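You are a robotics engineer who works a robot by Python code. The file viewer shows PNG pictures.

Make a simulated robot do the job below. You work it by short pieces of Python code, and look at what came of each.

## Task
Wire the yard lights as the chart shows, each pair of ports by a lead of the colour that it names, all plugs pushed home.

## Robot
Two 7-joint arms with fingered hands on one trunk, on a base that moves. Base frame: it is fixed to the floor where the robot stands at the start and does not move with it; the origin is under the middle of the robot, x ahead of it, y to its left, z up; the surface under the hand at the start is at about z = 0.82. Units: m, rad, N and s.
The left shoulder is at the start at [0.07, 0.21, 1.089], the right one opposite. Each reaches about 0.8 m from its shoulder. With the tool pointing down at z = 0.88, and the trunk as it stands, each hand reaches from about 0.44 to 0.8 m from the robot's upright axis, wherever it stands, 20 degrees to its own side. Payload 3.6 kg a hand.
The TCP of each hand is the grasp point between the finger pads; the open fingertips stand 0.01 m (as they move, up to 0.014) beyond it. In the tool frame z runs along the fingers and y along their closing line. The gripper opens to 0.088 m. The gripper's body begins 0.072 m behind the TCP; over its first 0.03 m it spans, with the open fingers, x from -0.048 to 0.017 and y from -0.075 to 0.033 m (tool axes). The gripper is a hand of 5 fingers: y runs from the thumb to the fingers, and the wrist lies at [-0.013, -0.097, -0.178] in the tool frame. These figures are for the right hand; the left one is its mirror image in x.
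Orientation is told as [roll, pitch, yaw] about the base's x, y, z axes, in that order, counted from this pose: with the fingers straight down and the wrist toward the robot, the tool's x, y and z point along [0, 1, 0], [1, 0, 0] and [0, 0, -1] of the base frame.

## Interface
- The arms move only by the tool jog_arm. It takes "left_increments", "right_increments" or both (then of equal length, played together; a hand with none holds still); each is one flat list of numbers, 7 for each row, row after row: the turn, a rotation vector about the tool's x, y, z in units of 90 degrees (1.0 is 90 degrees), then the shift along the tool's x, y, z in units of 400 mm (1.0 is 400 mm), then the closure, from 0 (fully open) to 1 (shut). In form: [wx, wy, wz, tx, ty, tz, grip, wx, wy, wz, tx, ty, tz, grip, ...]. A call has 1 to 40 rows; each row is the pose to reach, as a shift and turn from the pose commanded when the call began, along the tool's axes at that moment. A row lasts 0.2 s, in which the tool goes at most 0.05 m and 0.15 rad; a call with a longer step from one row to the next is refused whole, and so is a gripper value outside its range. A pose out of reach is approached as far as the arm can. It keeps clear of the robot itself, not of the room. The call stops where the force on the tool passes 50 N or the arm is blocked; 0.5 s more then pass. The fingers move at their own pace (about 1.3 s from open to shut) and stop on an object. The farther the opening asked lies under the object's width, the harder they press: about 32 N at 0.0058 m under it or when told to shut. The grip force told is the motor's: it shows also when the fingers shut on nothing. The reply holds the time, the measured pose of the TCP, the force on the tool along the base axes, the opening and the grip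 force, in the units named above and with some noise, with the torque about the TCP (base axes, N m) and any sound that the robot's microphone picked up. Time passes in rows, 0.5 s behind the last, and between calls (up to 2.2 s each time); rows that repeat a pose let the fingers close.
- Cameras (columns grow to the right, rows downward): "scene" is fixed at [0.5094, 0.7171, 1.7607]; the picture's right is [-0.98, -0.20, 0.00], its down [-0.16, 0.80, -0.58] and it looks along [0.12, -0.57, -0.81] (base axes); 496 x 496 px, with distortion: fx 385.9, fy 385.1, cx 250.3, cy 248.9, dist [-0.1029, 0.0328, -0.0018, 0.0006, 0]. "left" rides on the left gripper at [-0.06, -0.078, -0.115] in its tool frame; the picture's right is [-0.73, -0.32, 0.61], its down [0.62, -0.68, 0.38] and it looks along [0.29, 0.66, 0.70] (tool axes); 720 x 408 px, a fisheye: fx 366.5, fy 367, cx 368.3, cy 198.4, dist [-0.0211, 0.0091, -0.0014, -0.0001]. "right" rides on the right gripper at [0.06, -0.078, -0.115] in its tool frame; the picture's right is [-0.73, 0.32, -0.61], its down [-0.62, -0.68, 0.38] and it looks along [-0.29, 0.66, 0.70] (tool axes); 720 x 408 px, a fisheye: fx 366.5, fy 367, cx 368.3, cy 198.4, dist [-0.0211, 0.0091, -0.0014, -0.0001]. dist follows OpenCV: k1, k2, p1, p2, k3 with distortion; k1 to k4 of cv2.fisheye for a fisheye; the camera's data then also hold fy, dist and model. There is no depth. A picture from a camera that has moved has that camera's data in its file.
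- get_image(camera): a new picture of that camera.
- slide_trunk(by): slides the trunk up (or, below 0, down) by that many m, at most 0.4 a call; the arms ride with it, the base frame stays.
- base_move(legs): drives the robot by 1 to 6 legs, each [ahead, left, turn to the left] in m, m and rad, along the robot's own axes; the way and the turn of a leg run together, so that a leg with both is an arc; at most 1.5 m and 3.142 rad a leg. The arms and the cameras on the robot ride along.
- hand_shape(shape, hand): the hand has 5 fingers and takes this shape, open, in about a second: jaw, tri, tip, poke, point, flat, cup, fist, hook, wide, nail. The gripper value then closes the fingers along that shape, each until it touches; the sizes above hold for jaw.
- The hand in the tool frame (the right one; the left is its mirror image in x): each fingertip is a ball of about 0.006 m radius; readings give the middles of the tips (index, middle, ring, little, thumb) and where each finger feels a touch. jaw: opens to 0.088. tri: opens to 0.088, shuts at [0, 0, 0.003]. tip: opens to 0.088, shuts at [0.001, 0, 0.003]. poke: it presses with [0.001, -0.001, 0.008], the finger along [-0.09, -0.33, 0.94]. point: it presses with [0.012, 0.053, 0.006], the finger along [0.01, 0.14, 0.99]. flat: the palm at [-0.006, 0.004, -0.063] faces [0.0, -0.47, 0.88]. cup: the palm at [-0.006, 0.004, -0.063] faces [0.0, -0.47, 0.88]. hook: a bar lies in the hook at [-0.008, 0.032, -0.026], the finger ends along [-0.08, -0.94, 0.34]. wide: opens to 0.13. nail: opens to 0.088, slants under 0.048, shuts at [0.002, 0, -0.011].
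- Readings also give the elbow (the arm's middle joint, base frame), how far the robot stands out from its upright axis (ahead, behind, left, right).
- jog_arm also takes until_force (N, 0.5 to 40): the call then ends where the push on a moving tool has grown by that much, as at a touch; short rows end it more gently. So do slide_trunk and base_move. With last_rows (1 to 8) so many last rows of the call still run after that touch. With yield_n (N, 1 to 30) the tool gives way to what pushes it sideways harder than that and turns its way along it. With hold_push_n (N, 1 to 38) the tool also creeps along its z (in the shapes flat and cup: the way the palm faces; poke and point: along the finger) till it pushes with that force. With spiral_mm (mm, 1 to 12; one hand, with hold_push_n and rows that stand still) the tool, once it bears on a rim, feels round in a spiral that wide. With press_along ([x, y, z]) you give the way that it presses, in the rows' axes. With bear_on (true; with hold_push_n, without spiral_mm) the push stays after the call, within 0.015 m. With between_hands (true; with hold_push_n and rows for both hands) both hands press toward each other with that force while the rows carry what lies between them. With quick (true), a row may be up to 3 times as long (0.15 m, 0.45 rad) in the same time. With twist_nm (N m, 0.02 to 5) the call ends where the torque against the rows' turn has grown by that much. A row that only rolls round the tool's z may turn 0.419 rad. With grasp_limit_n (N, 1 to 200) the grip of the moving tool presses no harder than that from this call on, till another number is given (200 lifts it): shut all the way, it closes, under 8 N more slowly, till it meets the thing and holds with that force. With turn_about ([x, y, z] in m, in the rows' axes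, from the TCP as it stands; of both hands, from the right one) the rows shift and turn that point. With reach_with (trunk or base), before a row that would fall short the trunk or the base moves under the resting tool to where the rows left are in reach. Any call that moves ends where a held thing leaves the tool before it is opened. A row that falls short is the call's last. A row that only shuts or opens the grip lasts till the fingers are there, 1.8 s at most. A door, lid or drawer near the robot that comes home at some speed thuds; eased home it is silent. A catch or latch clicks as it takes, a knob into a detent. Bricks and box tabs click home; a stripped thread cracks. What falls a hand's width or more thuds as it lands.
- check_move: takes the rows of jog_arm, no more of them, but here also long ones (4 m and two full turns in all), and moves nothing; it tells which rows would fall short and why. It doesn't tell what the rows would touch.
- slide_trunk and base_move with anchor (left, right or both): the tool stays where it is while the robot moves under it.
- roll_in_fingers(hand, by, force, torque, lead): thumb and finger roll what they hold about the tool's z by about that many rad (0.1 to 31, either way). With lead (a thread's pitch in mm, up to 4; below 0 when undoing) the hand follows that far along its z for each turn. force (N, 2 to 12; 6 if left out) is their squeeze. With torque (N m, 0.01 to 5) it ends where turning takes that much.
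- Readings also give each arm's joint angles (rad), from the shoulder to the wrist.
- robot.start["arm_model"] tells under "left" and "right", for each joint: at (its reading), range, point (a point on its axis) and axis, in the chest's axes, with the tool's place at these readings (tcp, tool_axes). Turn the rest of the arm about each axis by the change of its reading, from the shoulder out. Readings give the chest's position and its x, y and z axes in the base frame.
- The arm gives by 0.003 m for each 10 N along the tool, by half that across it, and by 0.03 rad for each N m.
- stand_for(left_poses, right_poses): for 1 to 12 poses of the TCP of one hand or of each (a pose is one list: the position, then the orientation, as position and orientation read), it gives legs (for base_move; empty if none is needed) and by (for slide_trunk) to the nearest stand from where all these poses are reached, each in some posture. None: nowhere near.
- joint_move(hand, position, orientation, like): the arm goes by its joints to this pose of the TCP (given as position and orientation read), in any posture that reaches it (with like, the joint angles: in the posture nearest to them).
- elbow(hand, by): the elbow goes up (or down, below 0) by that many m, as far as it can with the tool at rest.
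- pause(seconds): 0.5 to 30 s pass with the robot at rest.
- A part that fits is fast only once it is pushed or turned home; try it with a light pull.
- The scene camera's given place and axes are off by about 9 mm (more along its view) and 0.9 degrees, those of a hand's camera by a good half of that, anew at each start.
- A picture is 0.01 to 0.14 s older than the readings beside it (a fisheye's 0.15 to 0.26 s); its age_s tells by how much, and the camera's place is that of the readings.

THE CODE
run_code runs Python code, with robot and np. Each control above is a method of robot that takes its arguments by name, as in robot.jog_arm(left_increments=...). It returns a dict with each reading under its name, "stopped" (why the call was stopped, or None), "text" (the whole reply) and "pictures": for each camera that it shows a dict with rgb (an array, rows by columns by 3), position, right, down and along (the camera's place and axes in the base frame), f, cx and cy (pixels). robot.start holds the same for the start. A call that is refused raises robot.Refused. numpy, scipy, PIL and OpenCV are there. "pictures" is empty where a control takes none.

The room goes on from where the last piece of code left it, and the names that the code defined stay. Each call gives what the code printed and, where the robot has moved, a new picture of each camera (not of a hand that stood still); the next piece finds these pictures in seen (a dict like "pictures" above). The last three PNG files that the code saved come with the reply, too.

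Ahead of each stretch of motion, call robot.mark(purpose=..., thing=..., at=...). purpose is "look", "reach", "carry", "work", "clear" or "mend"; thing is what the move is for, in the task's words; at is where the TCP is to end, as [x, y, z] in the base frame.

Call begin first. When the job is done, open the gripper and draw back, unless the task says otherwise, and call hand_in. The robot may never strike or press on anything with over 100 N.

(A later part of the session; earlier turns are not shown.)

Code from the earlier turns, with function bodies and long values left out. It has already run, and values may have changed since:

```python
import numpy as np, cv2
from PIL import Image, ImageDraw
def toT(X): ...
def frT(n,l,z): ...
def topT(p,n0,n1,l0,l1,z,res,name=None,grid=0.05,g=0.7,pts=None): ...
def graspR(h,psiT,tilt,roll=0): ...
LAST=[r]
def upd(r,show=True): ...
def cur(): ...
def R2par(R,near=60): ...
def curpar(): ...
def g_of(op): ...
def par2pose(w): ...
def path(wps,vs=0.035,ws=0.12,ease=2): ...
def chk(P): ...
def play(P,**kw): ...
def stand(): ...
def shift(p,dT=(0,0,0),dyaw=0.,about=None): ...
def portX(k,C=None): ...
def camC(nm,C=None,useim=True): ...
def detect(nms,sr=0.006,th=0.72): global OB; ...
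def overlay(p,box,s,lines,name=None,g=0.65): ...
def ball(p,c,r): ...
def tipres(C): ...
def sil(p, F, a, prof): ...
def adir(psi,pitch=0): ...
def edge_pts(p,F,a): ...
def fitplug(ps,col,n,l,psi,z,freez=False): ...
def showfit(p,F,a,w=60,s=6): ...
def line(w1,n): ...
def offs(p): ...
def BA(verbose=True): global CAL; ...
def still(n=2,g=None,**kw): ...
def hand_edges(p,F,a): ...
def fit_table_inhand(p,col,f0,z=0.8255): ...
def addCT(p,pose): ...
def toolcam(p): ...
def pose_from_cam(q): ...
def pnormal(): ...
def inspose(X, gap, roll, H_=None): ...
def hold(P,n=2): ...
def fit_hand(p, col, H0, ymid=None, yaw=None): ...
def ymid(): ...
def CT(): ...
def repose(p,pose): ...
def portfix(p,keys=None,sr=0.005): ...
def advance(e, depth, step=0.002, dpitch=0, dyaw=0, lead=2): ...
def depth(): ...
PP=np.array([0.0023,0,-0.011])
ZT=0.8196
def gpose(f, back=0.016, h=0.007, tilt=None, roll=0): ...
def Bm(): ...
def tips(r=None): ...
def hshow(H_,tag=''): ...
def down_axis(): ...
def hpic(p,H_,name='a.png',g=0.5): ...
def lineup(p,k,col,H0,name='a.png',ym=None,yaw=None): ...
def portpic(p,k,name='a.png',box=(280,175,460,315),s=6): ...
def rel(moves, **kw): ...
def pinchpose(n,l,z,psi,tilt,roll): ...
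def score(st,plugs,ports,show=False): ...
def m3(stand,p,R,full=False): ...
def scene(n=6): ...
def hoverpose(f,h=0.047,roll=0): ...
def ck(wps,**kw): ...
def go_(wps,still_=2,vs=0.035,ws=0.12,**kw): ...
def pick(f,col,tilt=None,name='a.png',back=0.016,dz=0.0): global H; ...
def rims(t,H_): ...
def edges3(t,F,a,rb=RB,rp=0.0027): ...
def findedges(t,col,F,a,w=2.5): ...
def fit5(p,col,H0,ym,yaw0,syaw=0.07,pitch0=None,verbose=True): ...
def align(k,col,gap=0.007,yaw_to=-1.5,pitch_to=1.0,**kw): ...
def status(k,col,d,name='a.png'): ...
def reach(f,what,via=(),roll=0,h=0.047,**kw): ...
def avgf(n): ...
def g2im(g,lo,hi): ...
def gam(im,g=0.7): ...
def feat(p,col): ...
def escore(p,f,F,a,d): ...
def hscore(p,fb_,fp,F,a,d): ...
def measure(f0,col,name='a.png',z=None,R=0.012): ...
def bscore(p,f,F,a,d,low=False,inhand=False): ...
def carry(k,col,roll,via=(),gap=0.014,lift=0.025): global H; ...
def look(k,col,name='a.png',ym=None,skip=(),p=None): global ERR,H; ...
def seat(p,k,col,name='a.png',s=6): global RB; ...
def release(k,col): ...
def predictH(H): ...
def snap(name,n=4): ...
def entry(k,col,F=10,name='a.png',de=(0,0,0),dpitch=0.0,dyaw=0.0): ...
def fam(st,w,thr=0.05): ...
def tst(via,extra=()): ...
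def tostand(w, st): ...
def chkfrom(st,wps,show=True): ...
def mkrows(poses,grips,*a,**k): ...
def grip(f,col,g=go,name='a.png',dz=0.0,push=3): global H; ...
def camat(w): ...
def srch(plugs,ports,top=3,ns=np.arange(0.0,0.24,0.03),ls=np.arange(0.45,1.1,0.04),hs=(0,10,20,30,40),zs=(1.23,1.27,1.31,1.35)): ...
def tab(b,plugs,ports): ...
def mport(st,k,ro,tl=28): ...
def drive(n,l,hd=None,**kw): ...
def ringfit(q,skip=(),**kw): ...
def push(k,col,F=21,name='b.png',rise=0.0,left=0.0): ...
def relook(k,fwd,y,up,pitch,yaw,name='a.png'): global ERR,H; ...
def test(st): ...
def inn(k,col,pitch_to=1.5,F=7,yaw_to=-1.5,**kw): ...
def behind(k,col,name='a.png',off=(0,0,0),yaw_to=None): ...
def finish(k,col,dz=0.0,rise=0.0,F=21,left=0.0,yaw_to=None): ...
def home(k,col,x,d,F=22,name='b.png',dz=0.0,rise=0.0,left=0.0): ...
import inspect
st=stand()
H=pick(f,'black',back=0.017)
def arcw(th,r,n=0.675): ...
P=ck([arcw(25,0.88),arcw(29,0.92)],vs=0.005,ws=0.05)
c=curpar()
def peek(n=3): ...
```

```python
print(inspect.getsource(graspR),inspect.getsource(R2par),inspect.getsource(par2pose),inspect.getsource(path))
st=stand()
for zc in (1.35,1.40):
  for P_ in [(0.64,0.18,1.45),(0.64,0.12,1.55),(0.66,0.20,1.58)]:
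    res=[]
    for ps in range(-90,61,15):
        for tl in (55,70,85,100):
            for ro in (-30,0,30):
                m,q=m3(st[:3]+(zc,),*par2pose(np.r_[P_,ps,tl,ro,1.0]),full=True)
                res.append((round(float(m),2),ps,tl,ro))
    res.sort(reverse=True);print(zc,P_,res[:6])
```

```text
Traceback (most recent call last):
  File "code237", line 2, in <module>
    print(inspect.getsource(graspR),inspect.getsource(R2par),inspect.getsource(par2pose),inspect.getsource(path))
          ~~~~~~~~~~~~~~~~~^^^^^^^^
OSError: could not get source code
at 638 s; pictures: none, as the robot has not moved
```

```python
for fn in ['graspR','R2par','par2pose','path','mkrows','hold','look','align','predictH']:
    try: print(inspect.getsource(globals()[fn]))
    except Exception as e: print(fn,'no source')
for a in [(-50,85,20),(-50,100,-10),(30,95,0)]: print(a,R2par(par2pose(np.r_[0,0,0,a,1])[1]))
st=stand()
for zc in (1.35,1.40):
  for P_ in [(0.64,0.18,1.45),(0.64,0.12,1.55),(0.66,0.20,1.58)]:
    res=[]
    for ps in range(-90,61,15):
        for tl in (55,70,85,100):
            for ro in (-30,0,30):
                m,q=m3(st[:3]+(zc,),*par2pose(np.r_[P_,ps,tl,ro,1.0]),full=True)
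                res.append((round(float(m),2),ps,tl,ro))
    res.sort(reverse=True);print(zc,P_,res[:6])
```

```text
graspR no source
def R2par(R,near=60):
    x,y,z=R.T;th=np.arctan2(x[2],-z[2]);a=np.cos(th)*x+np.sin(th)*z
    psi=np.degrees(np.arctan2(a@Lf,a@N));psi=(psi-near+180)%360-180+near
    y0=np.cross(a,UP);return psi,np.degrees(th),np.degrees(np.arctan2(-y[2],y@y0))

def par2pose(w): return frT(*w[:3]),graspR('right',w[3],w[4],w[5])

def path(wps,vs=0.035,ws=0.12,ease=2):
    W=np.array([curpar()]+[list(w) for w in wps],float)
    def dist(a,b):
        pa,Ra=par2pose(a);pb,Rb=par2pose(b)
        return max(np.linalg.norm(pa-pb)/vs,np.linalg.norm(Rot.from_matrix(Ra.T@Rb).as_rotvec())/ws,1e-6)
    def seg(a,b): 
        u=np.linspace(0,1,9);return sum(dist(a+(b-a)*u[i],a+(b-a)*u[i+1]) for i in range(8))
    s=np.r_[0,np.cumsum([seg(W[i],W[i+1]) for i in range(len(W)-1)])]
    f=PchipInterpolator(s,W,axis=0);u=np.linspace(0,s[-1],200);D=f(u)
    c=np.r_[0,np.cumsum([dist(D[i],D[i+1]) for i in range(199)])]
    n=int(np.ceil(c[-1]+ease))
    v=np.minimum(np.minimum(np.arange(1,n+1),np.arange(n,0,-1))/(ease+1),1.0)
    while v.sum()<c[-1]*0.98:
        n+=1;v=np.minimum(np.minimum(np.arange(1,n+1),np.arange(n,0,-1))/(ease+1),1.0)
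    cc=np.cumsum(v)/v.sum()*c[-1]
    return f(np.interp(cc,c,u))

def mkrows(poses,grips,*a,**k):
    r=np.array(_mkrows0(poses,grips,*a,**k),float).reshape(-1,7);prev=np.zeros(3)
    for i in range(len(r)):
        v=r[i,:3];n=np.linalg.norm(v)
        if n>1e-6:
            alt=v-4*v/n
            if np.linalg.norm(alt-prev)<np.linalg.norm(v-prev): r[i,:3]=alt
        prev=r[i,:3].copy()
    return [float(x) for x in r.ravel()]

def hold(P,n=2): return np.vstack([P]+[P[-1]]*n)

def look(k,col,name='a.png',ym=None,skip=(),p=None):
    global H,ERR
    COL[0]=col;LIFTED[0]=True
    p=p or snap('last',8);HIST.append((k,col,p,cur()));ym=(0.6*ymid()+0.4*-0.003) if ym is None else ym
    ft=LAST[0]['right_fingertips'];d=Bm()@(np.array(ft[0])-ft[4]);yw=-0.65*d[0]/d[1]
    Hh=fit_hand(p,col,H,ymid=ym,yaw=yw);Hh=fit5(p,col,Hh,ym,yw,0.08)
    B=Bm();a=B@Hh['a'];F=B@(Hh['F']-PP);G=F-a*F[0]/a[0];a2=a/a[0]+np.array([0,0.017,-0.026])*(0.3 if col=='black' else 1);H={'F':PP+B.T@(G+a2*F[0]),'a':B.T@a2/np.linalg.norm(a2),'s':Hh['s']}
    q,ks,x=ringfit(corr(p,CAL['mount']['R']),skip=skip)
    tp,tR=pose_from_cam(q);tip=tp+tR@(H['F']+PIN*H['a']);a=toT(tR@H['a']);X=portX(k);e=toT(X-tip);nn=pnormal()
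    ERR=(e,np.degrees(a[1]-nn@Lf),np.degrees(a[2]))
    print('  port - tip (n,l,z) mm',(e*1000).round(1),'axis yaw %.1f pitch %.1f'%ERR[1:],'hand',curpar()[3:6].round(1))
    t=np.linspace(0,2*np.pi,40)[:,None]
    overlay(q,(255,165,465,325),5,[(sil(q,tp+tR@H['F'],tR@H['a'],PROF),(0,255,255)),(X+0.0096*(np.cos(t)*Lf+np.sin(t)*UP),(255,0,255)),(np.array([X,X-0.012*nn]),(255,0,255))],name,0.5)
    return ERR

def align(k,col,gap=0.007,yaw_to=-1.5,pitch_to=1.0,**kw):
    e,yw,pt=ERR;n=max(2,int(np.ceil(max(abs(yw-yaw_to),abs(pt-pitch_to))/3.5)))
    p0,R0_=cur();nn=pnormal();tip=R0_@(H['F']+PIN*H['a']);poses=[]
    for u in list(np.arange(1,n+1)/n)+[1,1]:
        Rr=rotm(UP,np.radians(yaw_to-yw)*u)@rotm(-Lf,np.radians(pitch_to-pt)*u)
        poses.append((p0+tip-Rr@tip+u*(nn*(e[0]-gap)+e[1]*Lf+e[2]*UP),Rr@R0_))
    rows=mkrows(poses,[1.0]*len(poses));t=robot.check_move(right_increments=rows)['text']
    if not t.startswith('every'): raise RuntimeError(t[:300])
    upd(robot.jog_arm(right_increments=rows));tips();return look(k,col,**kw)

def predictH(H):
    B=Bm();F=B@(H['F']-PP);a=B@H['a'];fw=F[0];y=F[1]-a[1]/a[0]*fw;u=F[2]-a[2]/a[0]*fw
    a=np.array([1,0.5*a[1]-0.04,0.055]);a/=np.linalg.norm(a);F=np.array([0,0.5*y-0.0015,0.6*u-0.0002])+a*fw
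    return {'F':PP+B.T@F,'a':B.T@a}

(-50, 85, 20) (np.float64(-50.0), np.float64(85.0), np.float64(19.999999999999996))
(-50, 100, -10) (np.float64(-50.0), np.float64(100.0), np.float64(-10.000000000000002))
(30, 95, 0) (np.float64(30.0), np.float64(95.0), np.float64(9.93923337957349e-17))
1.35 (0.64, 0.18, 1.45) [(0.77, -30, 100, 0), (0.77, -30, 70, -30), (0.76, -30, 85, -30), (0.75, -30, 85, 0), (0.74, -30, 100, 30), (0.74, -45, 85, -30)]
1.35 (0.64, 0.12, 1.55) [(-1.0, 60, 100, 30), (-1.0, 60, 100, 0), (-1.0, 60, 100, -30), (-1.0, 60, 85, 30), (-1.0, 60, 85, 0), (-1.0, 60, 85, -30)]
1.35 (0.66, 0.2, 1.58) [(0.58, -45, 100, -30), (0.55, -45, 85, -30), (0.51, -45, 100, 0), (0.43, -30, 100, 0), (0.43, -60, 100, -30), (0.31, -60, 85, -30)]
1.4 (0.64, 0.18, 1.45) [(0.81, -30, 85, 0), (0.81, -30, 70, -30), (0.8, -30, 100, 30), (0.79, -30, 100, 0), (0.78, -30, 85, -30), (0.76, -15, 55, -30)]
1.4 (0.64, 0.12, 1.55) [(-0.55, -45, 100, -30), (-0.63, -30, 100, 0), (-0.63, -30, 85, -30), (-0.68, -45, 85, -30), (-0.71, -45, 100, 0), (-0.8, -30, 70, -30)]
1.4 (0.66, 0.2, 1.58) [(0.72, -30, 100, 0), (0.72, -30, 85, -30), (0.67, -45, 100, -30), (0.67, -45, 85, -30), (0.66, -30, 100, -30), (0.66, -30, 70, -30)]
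at 638 s; pictures: none, as the robot has not moved
```

```python
W1=[np.r_[0.60,0.735,1.22,96,52,0,1],np.r_[0.56,0.715,1.16,97,50,0,1]]
W2=[np.r_[0.56,0.62,1.215,65,58,0,1],np.r_[0.585,0.44,1.35,15,74,0,1],np.r_[0.635,0.25,1.42,-25,85,0,1],np.r_[0.665,0.16,1.43,-35,88,-5,1]]
W3=[np.r_[0.665,0.17,1.53,-36,90,-10,1]]
A=np.array([0.68,0.19,0.835])
for w in W1+W2+W3:
    m,q=m3(stand(),*par2pose(w),full=True);print(w[:6],round(np.linalg.norm(w[:3]-A),3),round(m,2),None if q is None else q.round(2))
for W in (W1,W1+W2,W1+W2+W3):
    P=path(W,vs=0.05,ws=0.15);print(len(P),chk(P)['text'].split('\n')[0][:300])
```

```text
[ 0.6    0.735  1.22  96.    52.     0.   ] 0.672 0.19 [-0.96  0.37  1.56  2.16  1.83 -1.2   0.48]
[ 0.56   0.715  1.16  97.    50.     0.   ] 0.629 0.19 [-0.94  0.18  1.49  2.16  1.82 -1.23  0.25]
[ 0.56   0.62   1.215 65.    58.     0.   ] 0.586 0.05 [-0.69  0.06  1.89  2.2   1.59 -1.36  0.64]
[ 0.585  0.44   1.35  15.    74.     0.   ] 0.58 -0.02 [ 2.99  0.66  0.84  2.12 -0.89 -1.4  -0.95]
[  0.635   0.25    1.42  -25.     85.      0.   ] 0.59 0.68 [ 2.2   1.12  1.04  1.56 -0.31 -0.73 -0.05]
[  0.665   0.16    1.43  -35.     88.     -5.   ] 0.596 0.56 [ 1.11  1.49  1.7   0.96 -0.51 -0.32  0.68]
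[  0.665   0.17    1.53  -36.     90.    -10.   ] 0.695 0.21 [ 2.76  1.43  0.03  0.87 -0.77 -0.31  0.81]
6 every row is in reach
23 every row is in reach
25 right hand would fall short: row 24, 25 (row 24: joint 1, 3 at its end (1 is at the shoulder); short by 0.01 m and 0.0 rad; another posture of the arm reaches the last pose; with reach_with the robot looks for a place from which the rows are in reach)
at 638 s; pictures: scene
```

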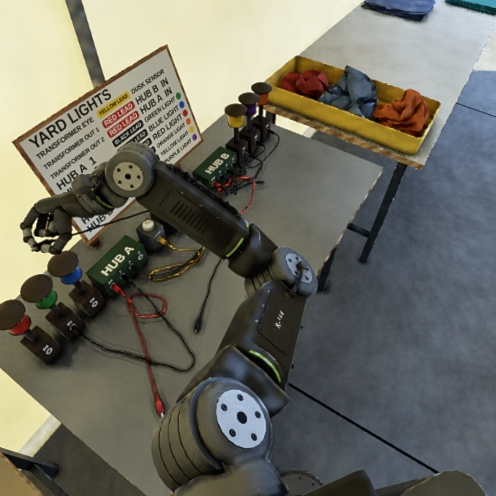

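```python
for ps,tl,ro in [(-36,90,10),(-36,90,30),(-36,105,0),(-36,105,25),(-36,75,20),(-50,100,20),(-20,100,20),(-50,100,-20)]:
    W2b=W2[:3]+[np.r_[0.665,0.16,1.43,(ps-30)/2,(tl+86)/2,ro/2,1]]
    W3=[np.r_[0.665,0.17,1.56,ps,tl,ro,1]]
    P=path(W1+W2b+W3,vs=0.04,ws=0.15);print(ps,tl,ro,len(P),chk(P)['text'].split('\n')[0][:170])
```

```text
-36 90 10 28 right hand would fall short: row 25, 26, 27, 28 (row 25: joint 1, 3 at its end (1 is at the shoulder); short by 0.011 m and 0.017 rad; another posture of the arm reaches 
-36 90 30 28 right hand would fall short: row 25, 26, 27, 28 (row 25: joint 1, 3 at its end (1 is at the shoulder); short by 0.036 m and 0.087 rad; the last pose is in reach with the 
-36 105 0 28 right hand would fall short: row 27, 28 (row 27: joint 1, 3 at its end (1 is at the shoulder); short by 0.026 m and 0.017 rad; another posture of the arm reaches the last
-36 105 25 28 right hand would fall short: row 26, 27, 28 (row 26: joint 1, 3 at its end (1 is at the shoulder); short by 0.029 m and 0.052 rad; another posture of the arm reaches the 
-36 75 20 28 right hand would fall short: row 24, 25, 26, 27, 28 (row 24: joint 1, 3 at its end (1 is at the shoulder); short by 0.008 m and 0.035 rad; the last pose is in reach with 
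-50 100 20 28 right hand would fall short: row 25, 26, 27, 28 (row 25: joint 1, 3 at its end (1 is at the shoulder); short by 0.007 m and 0.017 rad; another posture of the arm reaches 
-20 100 20 28 right hand would fall short: row 25, 26, 27, 28 (row 25: joint 1, 3 at its end (1 is at the shoulder); short by 0.011 m and 0.017 rad; another posture of the arm reaches 
-50 100 -20 28 right hand would fall short: row 27, 28 (row 27: joint 1, 3 at its end (1 is at the shoulder); short by 0.018 m and 0.017 rad; another posture of the arm reaches the last
at 638 s; pictures: scene
```

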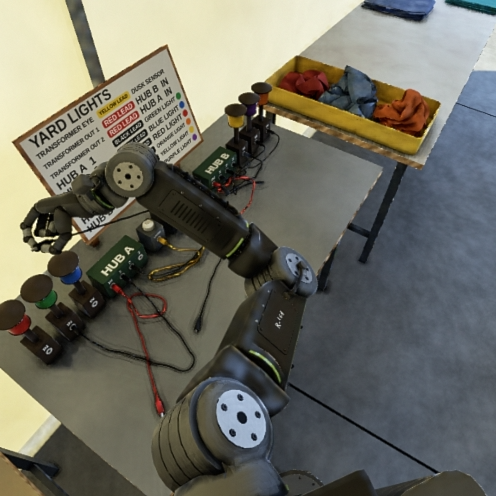

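```python
for ps,tl,ro in [(-36,110,-20),(-36,105,-35),(-45,115,-30),(-36,118,-10),(-25,110,-30),(-50,105,-45)]:
    W2b=W2[:3]+[np.r_[0.665,0.16,1.43,(ps-30)/2,(tl+86)/2,ro/2,1]]
    W3=[np.r_[0.665,0.17,1.56,ps,tl,ro,1]]
    P=path(W1+W2b+W3,vs=0.04,ws=0.15);print(ps,tl,ro,len(P),chk(P)['text'].split('\n')[0][:170])
```

```text
-36 110 -20 28 right hand would fall short: row 27, 28 (row 27: joint 1, 3 at its end (1 is at the shoulder); short by 0.01 m and 0.017 rad; another posture of the arm reaches the last 
-36 105 -35 29 right hand would fall short: row 28, 29 (row 28: joint 1, 3 at its end (1 is at the shoulder); short by 0.022 m and 0.035 rad; another posture of the arm reaches the last
-45 115 -30 29 right hand would fall short: row 26, 27, 28, 29 (row 26: joint 7 at its end (1 is at the shoulder); short by 0.021 m and 0.07 rad; another posture of the arm reaches the 
-36 118 -10 28 right hand would fall short: row 26, 27, 28 (row 26: joint 3, 7 at its end (1 is at the shoulder); short by 0.006 m and 0.017 rad; another posture of the arm reaches the 
-25 110 -30 29 right hand would fall short: row 27, 28, 29 (row 27: joint 1, 3 at its end (1 is at the shoulder); short by 0.02 m and 0.035 rad; another posture of the arm reaches the l
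-50 105 -45 29 right hand would fall short: row 28, 29 (row 28: joint 1, 3 at its end (1 is at the shoulder); short by 0.009 m and 0.017 rad; another posture of the arm reaches the last
at 638 s; pictures: scene
```

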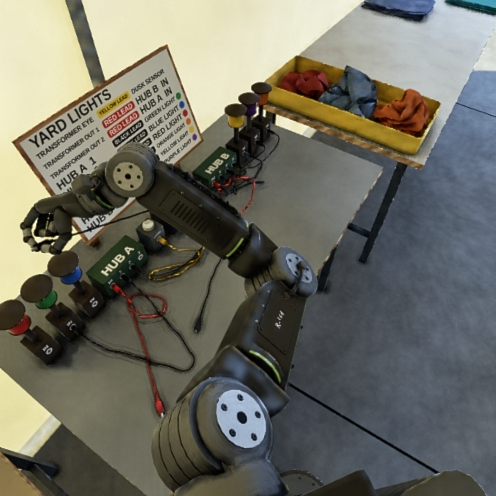

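```python
robot.mark(purpose='mend',thing='black lead, lift its far plug out of the loops from above',at=frT(0.665,0.17,1.57).tolist())
W1=[np.r_[0.61,0.73,1.225,96,52,0,1],np.r_[0.565,0.715,1.165,97,50,0,1]]
go_(W1,vs=0.018,ws=0.08,still_=2);tips()
sc=scene(6)
im=gam(sc['rgb'][150:260,170:280],0.55)
Image.fromarray(im).resize((1040,1040),Image.BICUBIC).save('b.png')
topT(sc,0.55,0.85,-0.1,0.4,0.83,0.0005,'c.png',g=0.55)
p=snap('last',1);hpic(p,predictH(H),'a.png')
```

```text
t 641.3 stop None T [0.5657, 0.7162, 1.1659] F(n,l,z) [-0.5 -0.3 -0.3] M [-0.01  0.01 -0.02] open 0.0054 gf 10.0 q [-0.91  0.2   1.51  2.15  1.81 -1.26  0.27]
   ["right joints allow a turn about the tool's z of: [0.873, -1.222]"]
  (fwd,y,up) mm from pinch: idx [ 0.8  8.3 -0.7] thumb [ -1.  -11.8   0.2] touch [[0.5, 5.0, -0.9], None, None, None, [-0.4, -8.5, -0.9]]
at 641 s; pictures: scene, right, b.png, c.png, a.png
```

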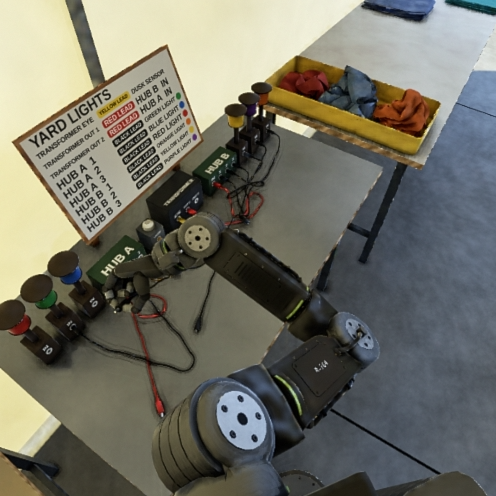

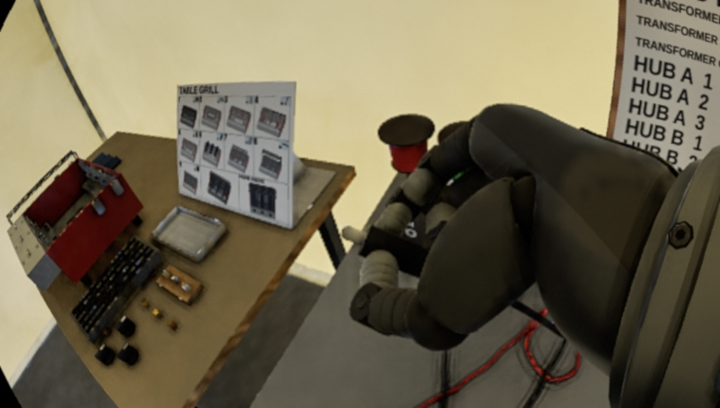

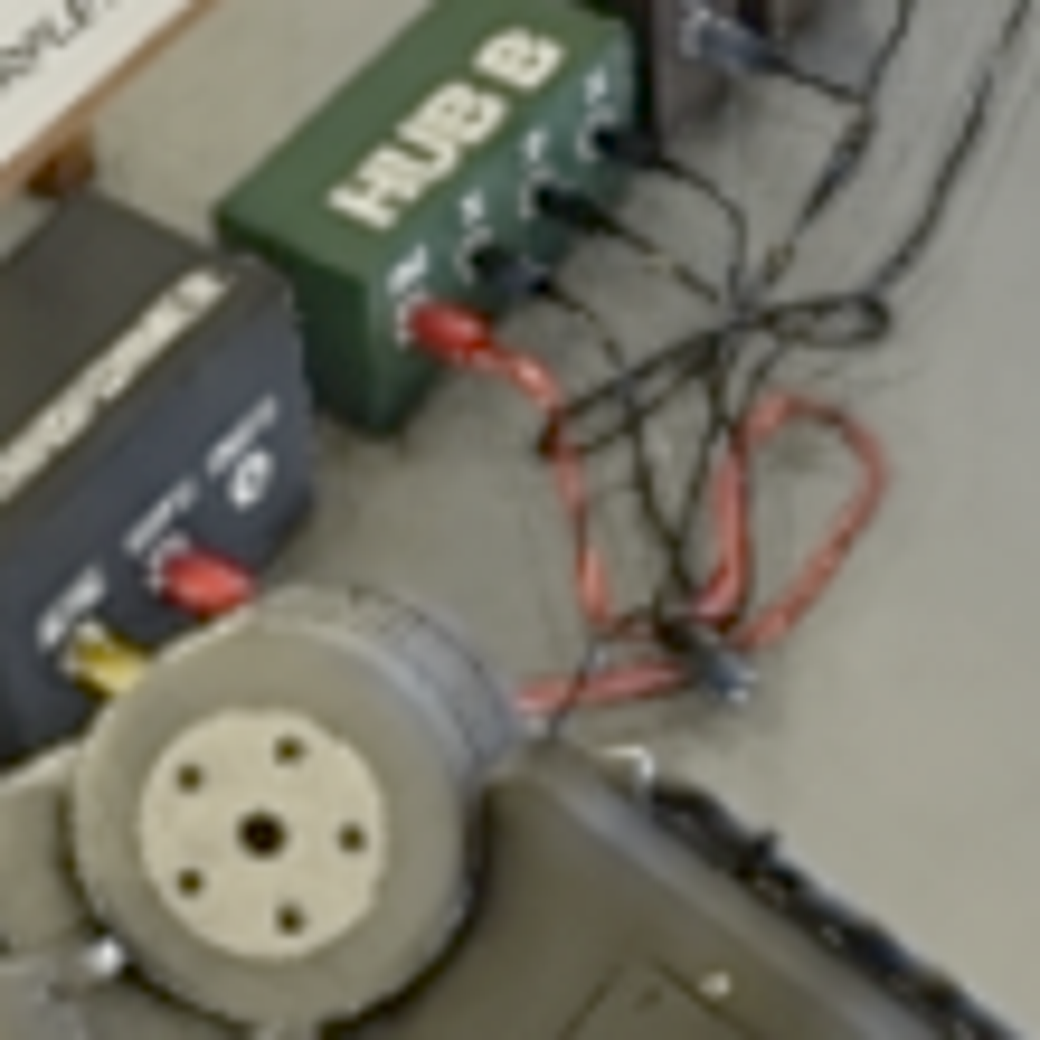

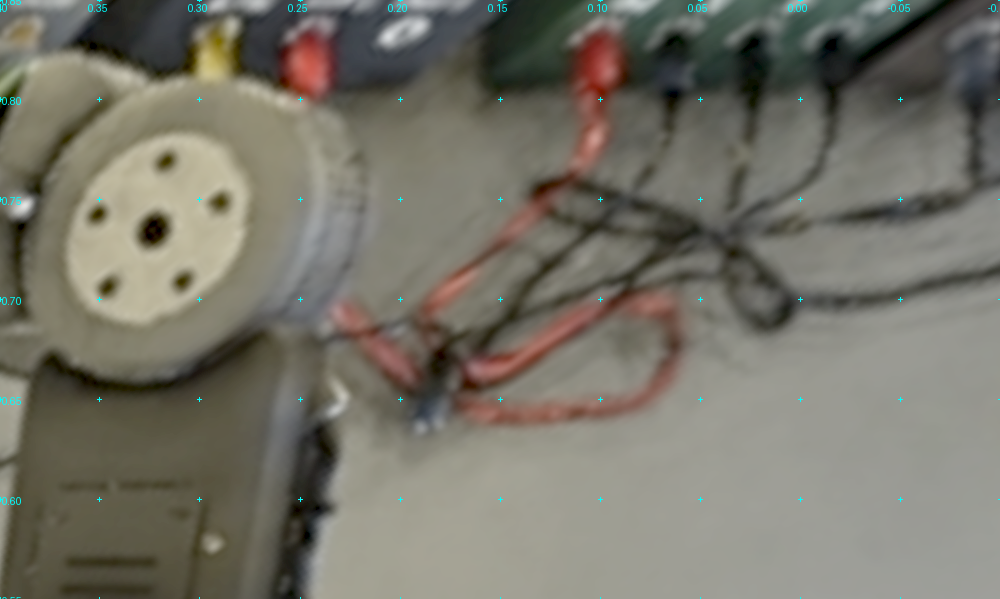

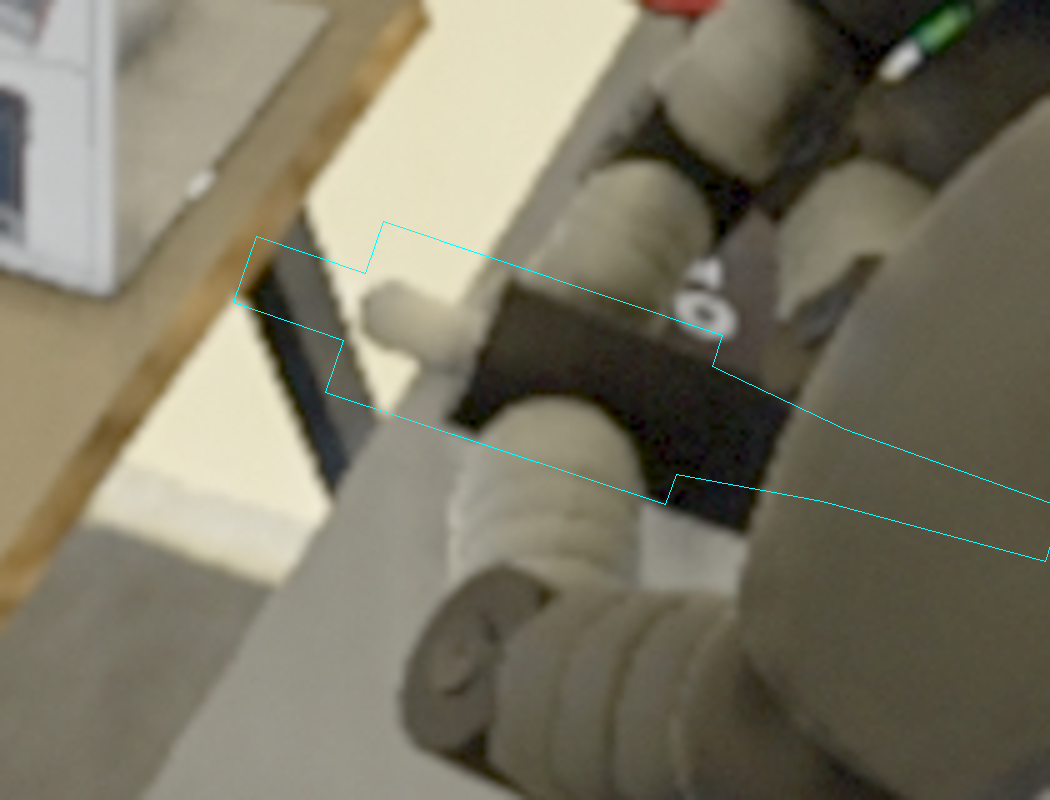

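```python
W2=[np.r_[0.56,0.62,1.225,65,58,0,1],np.r_[0.585,0.44,1.365,15,74,0,1],np.r_[0.635,0.25,1.435,-25,86,-2,1],np.r_[0.675,0.165,1.445,-33,96,-8,1]]
W3=[np.r_[0.675,0.17,1.52,-36,105,-15,1]]
P=path(W2+W3,vs=0.04,ws=0.15);print(chk(P)['text'].split('\n')[0][:200])
go_(W2,vs=0.028,ws=0.10,still_=1);tips()
P=ck(W3,vs=0.006,ws=0.05)
r=play(P,until_force=2.5);tips()
sc=scene(4)
im=gam(sc['rgb'][130:260,160:290],0.55)
Image.fromarray(im).resize((1040,1040),Image.BICUBIC).save('b.png')
p=snap('last',1);hpic(p,predictH(H),'a.png')
```

```text
every row is in reach
t 648.4 stop None T [0.6721, 0.165, 1.4462] F(n,l,z) [-0.4  0.5 -0.4] M [-0.02  0.02  0.  ] open 0.0055 gf 10.1 q [-0.92  0.99  2.31  0.92 -0.45 -0.49  2.15]
   ["right joints allow a turn about the tool's z of: [0.698, -0.349]"]
  (fwd,y,up) mm from pinch: idx [3.5 7.2 0.4] thumb [ -0.9 -12.3   0.2] touch [[2.5, 4.5, 0.7], None, None, None, [-0.2, -8.6, 0.7]]
t 652.2 stop None T [0.6737, 0.171, 1.5185] F(n,l,z) [-0.1  0.2 -0.8] M [-0.01  0.05  0.03] open 0.0056 gf 9.6 q [-1.03  1.11  2.54  0.79 -0.85 -0.31  2.36]
   ["right joints allow a turn about the tool's z of: [0.349, 0.0]"]
  (fwd,y,up) mm from pinch: idx [ 0.8  7.3 -0.7] thumb [  0.9 -12.3   1.5] touch [[1.8, 3.7, 0.6], None, None, None, [1.6, -8.0, 1.1]]
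at 653 s; pictures: scene, right, b.png, a.png
```

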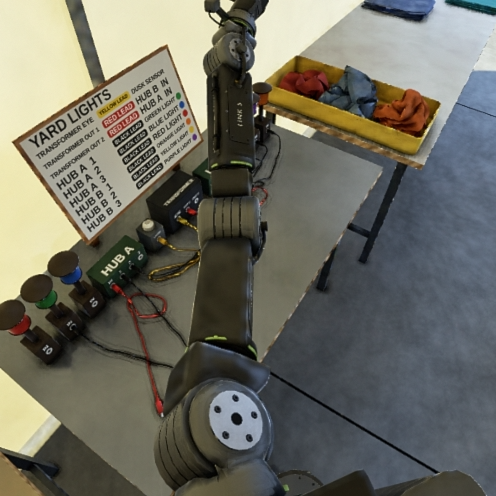

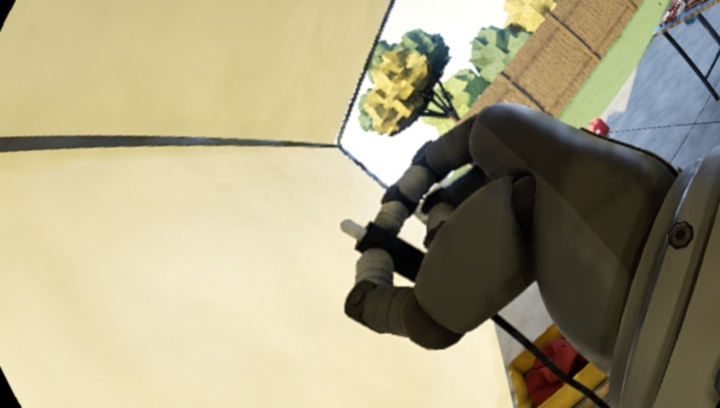

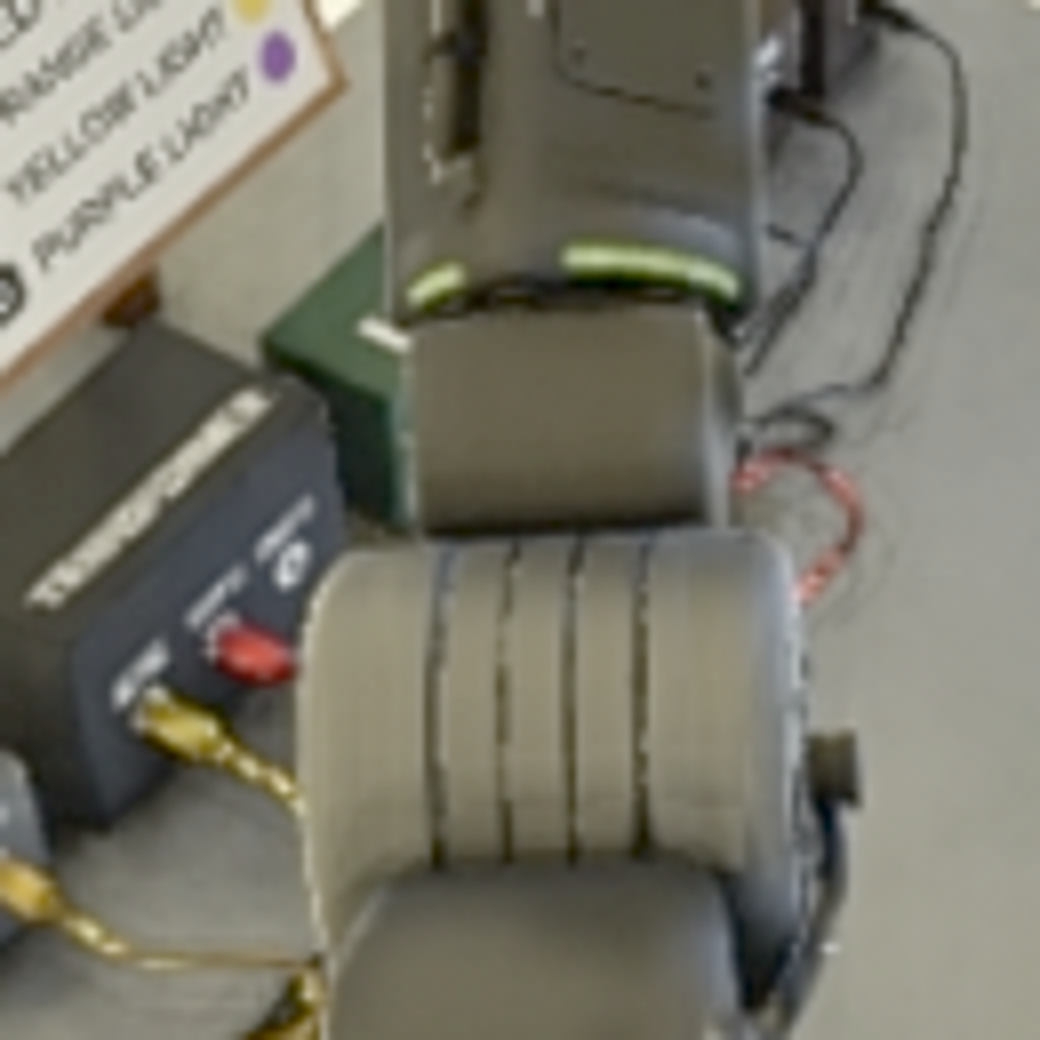

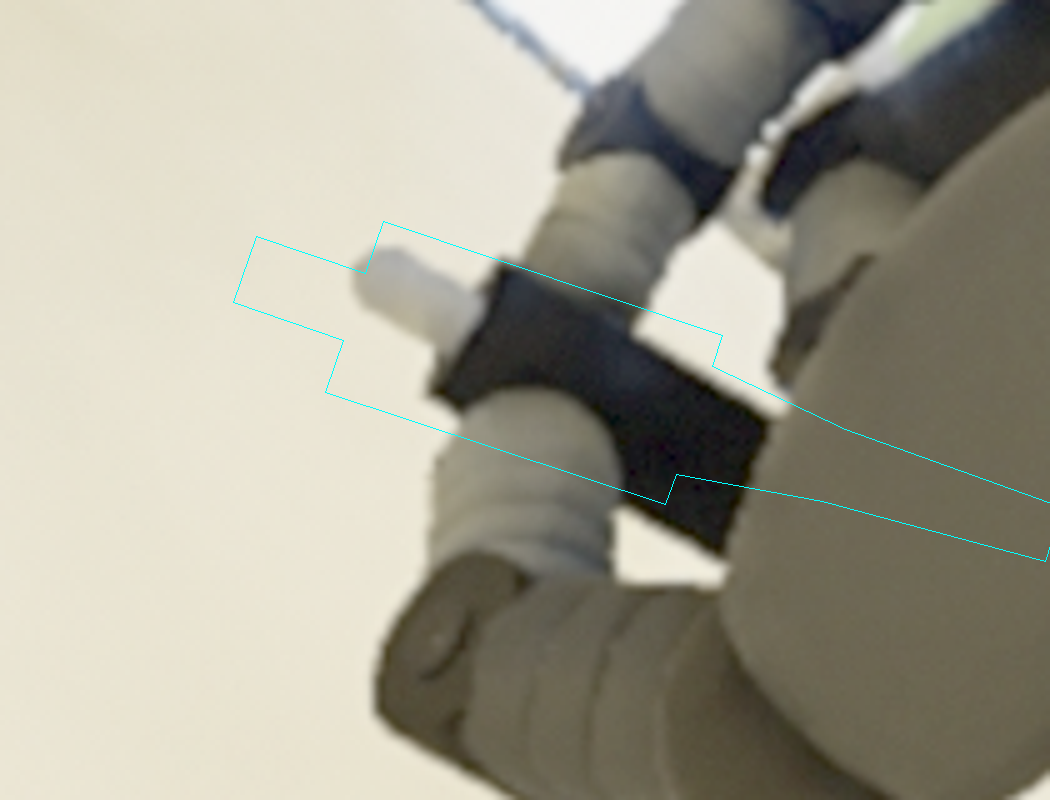

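```python
r=upd(robot.slide_trunk(by=0.05,until_force=2.5));tips();print(stand())
W4=[np.r_[0.60,0.15,1.565,-42,104,-15,1],np.r_[0.52,0.13,1.555,-50,102,-15,1]]
P=ck(W4,vs=0.005,ws=0.05)
if P is not None and not r['stopped']:
    r=play(P,until_force=2.5);tips()
sc=scene(4)
im=gam(sc['rgb'][130:260,180:310],0.55)
Image.fromarray(im).resize((1040,1040),Image.BICUBIC).save('b.png')
p=snap('last',1);hpic(p,predictH(H),'a.png')
```

```text
t 656.6 stop None T [0.6756, 0.1695, 1.5682] F(n,l,z) [ 0.5  0.3 -0.3] M [ 0.04 -0.01 -0.04] open 0.0057 gf 10.3 q [-1.03  1.11  2.53  0.79 -0.86 -0.31  2.37]
  (fwd,y,up) mm from pinch: idx [ 0.8  7.3 -0.7] thumb [ -1.2 -12.1   0.6] touch [[1.1, 3.8, -1.4], None, None, None, [-0.8, -8.1, -0.1]]
(np.float64(0.07227393458362093), np.float64(0.883802443071868), np.float64(53.02834074781302), np.float64(1.4008))
t 664.9 stop None T [0.5186, 0.1291, 1.5553] F(n,l,z) [ 0.1  0.  -0.5] M [-0.    0.01  0.02] open 0.0057 gf 10.1 q [-1.02  0.81  2.49  1.1  -0.6  -0.51  2.15]
   ["right joints allow a turn about the tool's z of: [0.524, -0.349]"]
  (fwd,y,up) mm from pinch: idx [3.  6.5 0.5] thumb [ -3.  -11.3  -0.4] touch [[2.1, 4.8, -0.1], None, None, None, [-1.5, -8.3, 0.6]]
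at 668 s; pictures: scene, right, left, b.png, a.png
```

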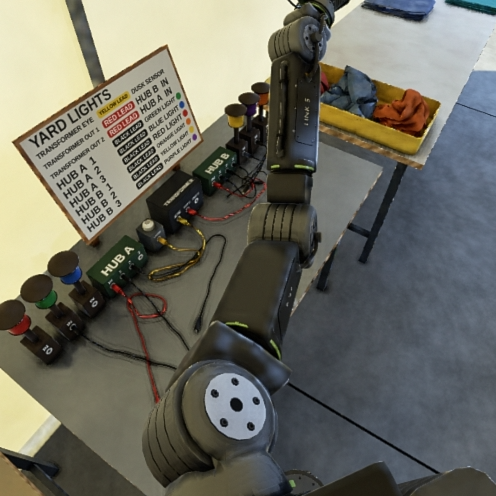

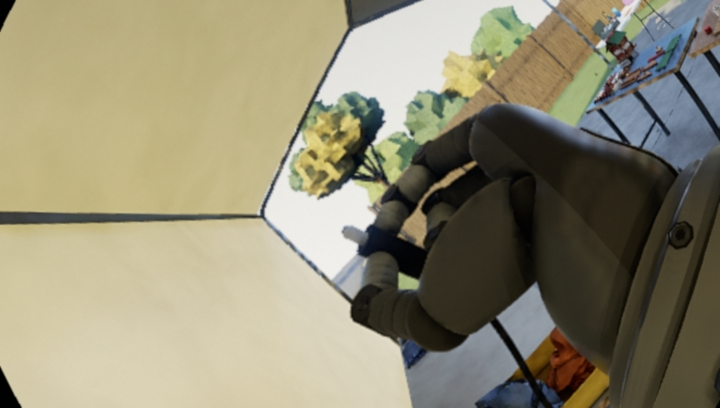

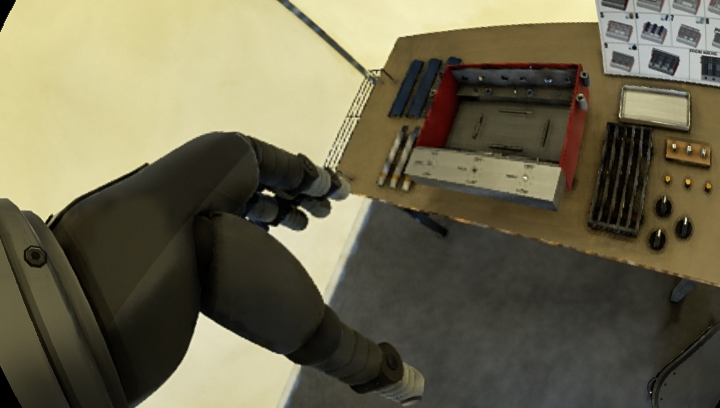

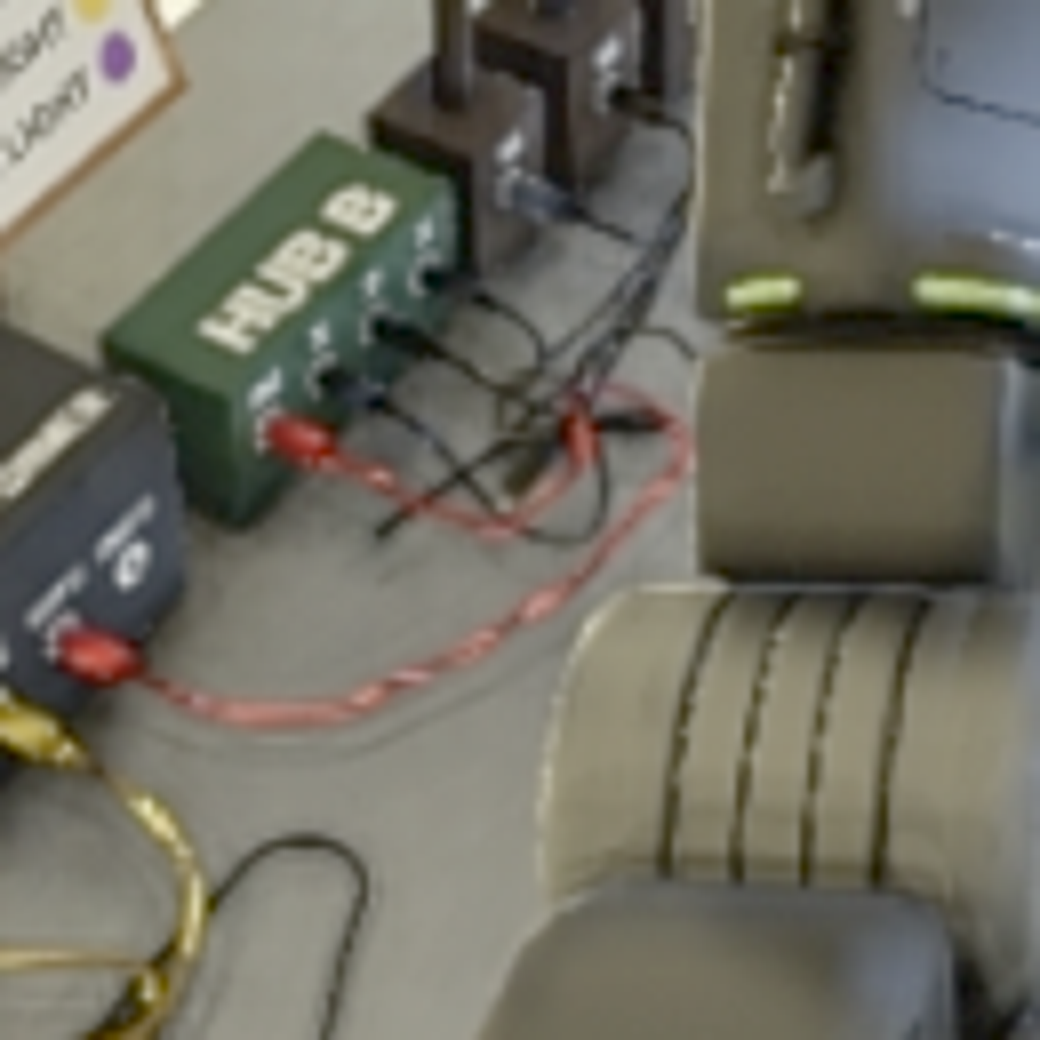

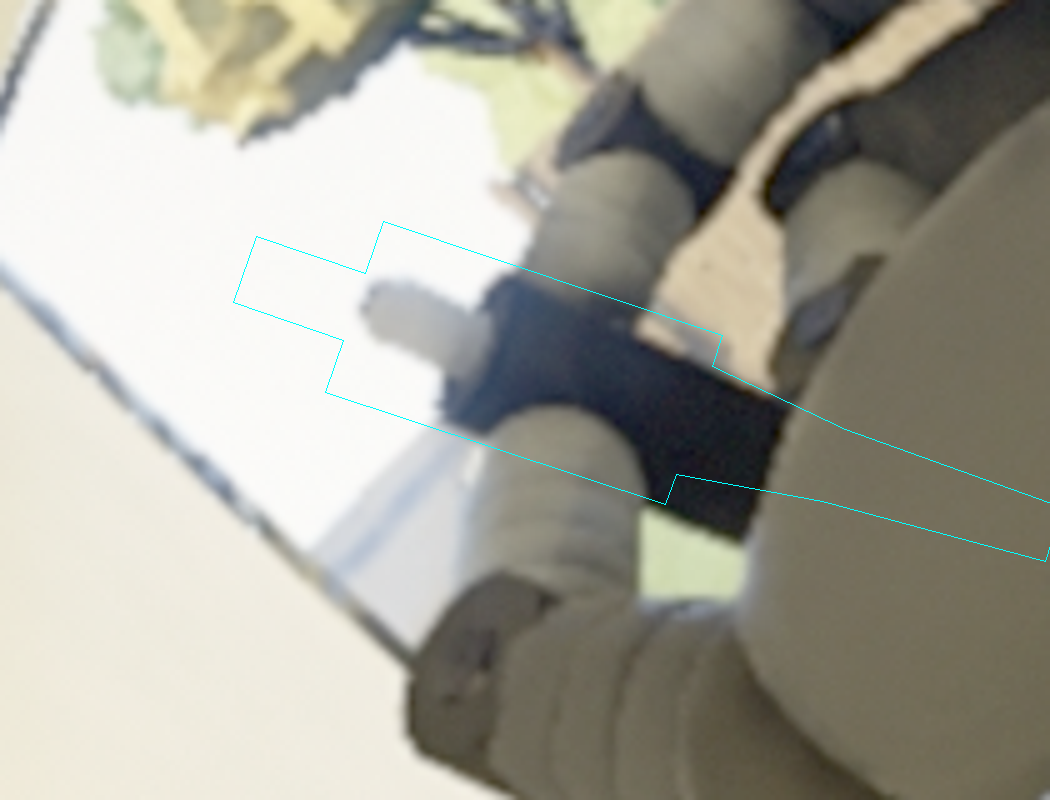

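```python
st=stand();stn=st[:3]+(1.33,)
Wd=[np.r_[0.50,0.28,1.40,-25,88,-5,1],np.r_[0.48,0.42,1.25,25,70,0,1],np.r_[0.47,0.50,1.05,70,46,0,1],np.r_[0.465,0.52,0.90,90,31,0,1],np.r_[0.465,0.525,0.825,92,28,0,1]]
print(chkfrom(stn,Wd))
for w in Wd:
    m,q=m3(stn,*par2pose(w),full=True);print(w[:6],round(np.linalg.norm(w[:3]-np.array([0.6,0.14,0.835])),3),round(m,2),None if q is None else q.round(2))
```

```text
[ 0.07  0.88 53.03  1.33] 23 every row is in reach
True
[  0.5    0.28   1.4  -25.    88.    -5.  ] 0.591 0.26 [ 2.7   1.01  0.71  1.94 -0.23 -1.16 -0.48]
[ 0.48  0.42  1.25 25.   70.    0.  ] 0.515 -0.75 [ 3.14  1.37  0.25  1.98 -0.68 -2.16 -0.82]
[ 0.47  0.5   1.05 70.   46.    0.  ] 0.439 -0.45 [-1.6   0.05  1.    1.68  2.82 -0.74 -0.76]
[ 0.465  0.52   0.9   90.    31.     0.   ] 0.408 0.06 [-1.09  0.07  1.14  1.41  2.04 -0.97 -0.83]
[ 0.465  0.525  0.825 92.    28.     0.   ] 0.408 0.33 [-0.82  0.08  1.26  1.17  1.8  -1.07 -0.99]
at 668 s; pictures: scene
```

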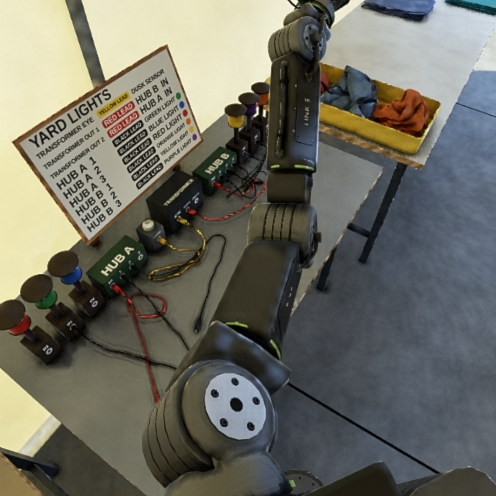

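```python
for end in [(0.45,0.62,95),(0.45,0.68,95),(0.45,0.62,70),(0.45,0.68,70)]:
    Wd=[np.r_[0.53,0.30,1.41,-22,88,-5,1],np.r_[0.53,0.50,1.28,30,68,0,1],np.r_[0.51,0.62,1.10,70,48,0,1],np.r_[end[0]+0.01,end[1],0.91,end[2],32,0,1],np.r_[end[0],end[1],0.82,end[2],28,0,1]]
    print(end,chkfrom(stn,Wd),[round(m3(stn,*par2pose(w)),2) for w in Wd],[round(np.linalg.norm(w[:3]-np.array([0.6,0.14,0.835])),2) for w in Wd])
```

```text
[ 0.07  0.88 53.03  1.33] 24 every row is in reach
(0.45, 0.62, 95) True [np.float64(0.28), np.float64(-0.23), np.float64(-0.24), np.float64(-0.05), np.float64(0.22)] [np.float64(0.6), np.float64(0.58), np.float64(0.56), np.float64(0.51), np.float64(0.5)]
[ 0.07  0.88 53.03  1.33] 24 every row is in reach
(0.45, 0.68, 95) True [np.float64(0.28), np.float64(-0.23), np.float64(-0.24), np.float64(-0.17), np.float64(0.25)] [np.float64(0.6), np.float64(0.58), np.float64(0.56), np.float64(0.56), np.float64(0.56)]
[ 0.07  0.88 53.03  1.33] 24 right hand would fall short: row 18, 19, 20, 21, 22, 23, 24 (row 18: the arm would meet the robot's body; short by 0.003 m and 0.0 rad; another posture of the arm reaches the last pose; with reach_wit
(0.45, 0.62, 70) False [np.float64(0.28), np.float64(-0.23), np.float64(-0.24), np.float64(-0.08), np.float64(0.16)] [np.float64(0.6), np.float64(0.58), np.float64(0.56), np.float64(0.51), np.float64(0.5)]
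[ 0.07  0.88 53.03  1.33] 24 right hand would fall short: row 18, 19, 20, 21, 22, 23, 24 (row 18: the arm would meet the robot's body; short by 0.016 m and 0.017 rad; another posture of the arm reaches the last pose; with reach_w
(0.45, 0.68, 70) False [np.float64(0.28), np.float64(-0.23), np.float64(-0.24), np.float64(-0.07), np.float64(0.18)] [np.float64(0.6), np.float64(0.58), np.float64(0.56), np.float64(0.56), np.float64(0.56)]
at 668 s; pictures: scene
```

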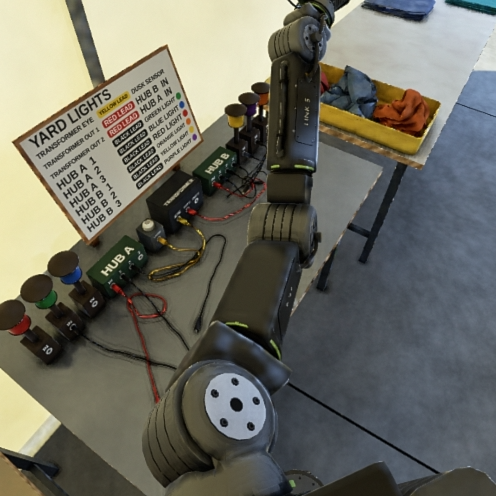

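```python
robot.mark(purpose='mend',thing='black lead, lay it down to undo the loop by hand',at=frT(0.46,0.64,0.817).tolist())
r=upd(robot.slide_trunk(by=-0.07));print(stand())
Wd=[np.r_[0.53,0.30,1.41,-22,88,-5,1],np.r_[0.53,0.50,1.28,30,68,0,1],np.r_[0.51,0.62,1.10,72,48,0,1],np.r_[0.47,0.64,0.91,95,32,0,1],np.r_[0.46,0.64,0.832,97,27,0,1]]
go_(Wd,vs=0.032,ws=0.11,still_=0);tips()
w=curpar();w[2]-=0.02
r=play(path([w],vs=0.003,ease=0),until_force=2.0);tips();print('pinch height %.1f'%((cur()[0][2]+(cur()[1]@PP)[2]-ZT)*1000))
```

```text
t 669.6 stop None T [0.5188, 0.1292, 1.4859] F(n,l,z) [-0.2  0.  -0.1] M [-0.01 -0.03  0.  ] open 0.006 gf 10.3 q [-1.02  0.81  2.49  1.1  -0.6  -0.52  2.15]
(np.float64(0.07120362720899275), np.float64(0.8829631325668602), np.float64(53.02834074781302), np.float64(1.332))
t 678.4 stop None T [0.4624, 0.6438, 0.8343] F(n,l,z) [-0.1  1.2 -0.2] M [-0.02 -0.03  0.  ] open 0.0052 gf 10.2 q [-1.   -0.02  0.89  1.64  1.78 -0.71 -0.78]
   ["right joints allow a turn about the tool's z of: [0.175, -2.094]"]
  (fwd,y,up) mm from pinch: idx [2.2 7.6 0.3] thumb [ -1.5 -12.6   0.9] touch [[1.9, 5.3, -0.7], None, None, None, [-0.9, -7.7, -0.0]]
t 680.5 stop stopped in row 7 (right hand): the force on the tool changed by as much as was asked; the commanded pose now lies on the row's line, as far along as the tool got T [0.4617, 0.6421, 0.8174] F(n,l,z) [-0.5  0.4  0.7] M [-0.02 -0.05 -0.02] open 0.0055 gf 10.0 q [-0.96 -0.02  0.89  1.58  1.79 -0.72 -0.84]
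   ["right joints allow a turn about the tool's z of: [0.175, -1.571]", "stopped in row 7 (right hand): the force on the tool changed by as much as was asked; the commanded pose now lies on the row's line, as far along as the tool got"]
  (fwd,y,up) mm from pinch: idx [2.2 7.6 0.3] thumb [ -1.5 -12.6   0.9] touch [[1.9, 4.8, -0.7], None, None, None, [-0.2, -7.1, -0.6]]
pinch height 8.6
at 681 s; pictures: scene, right, left
```

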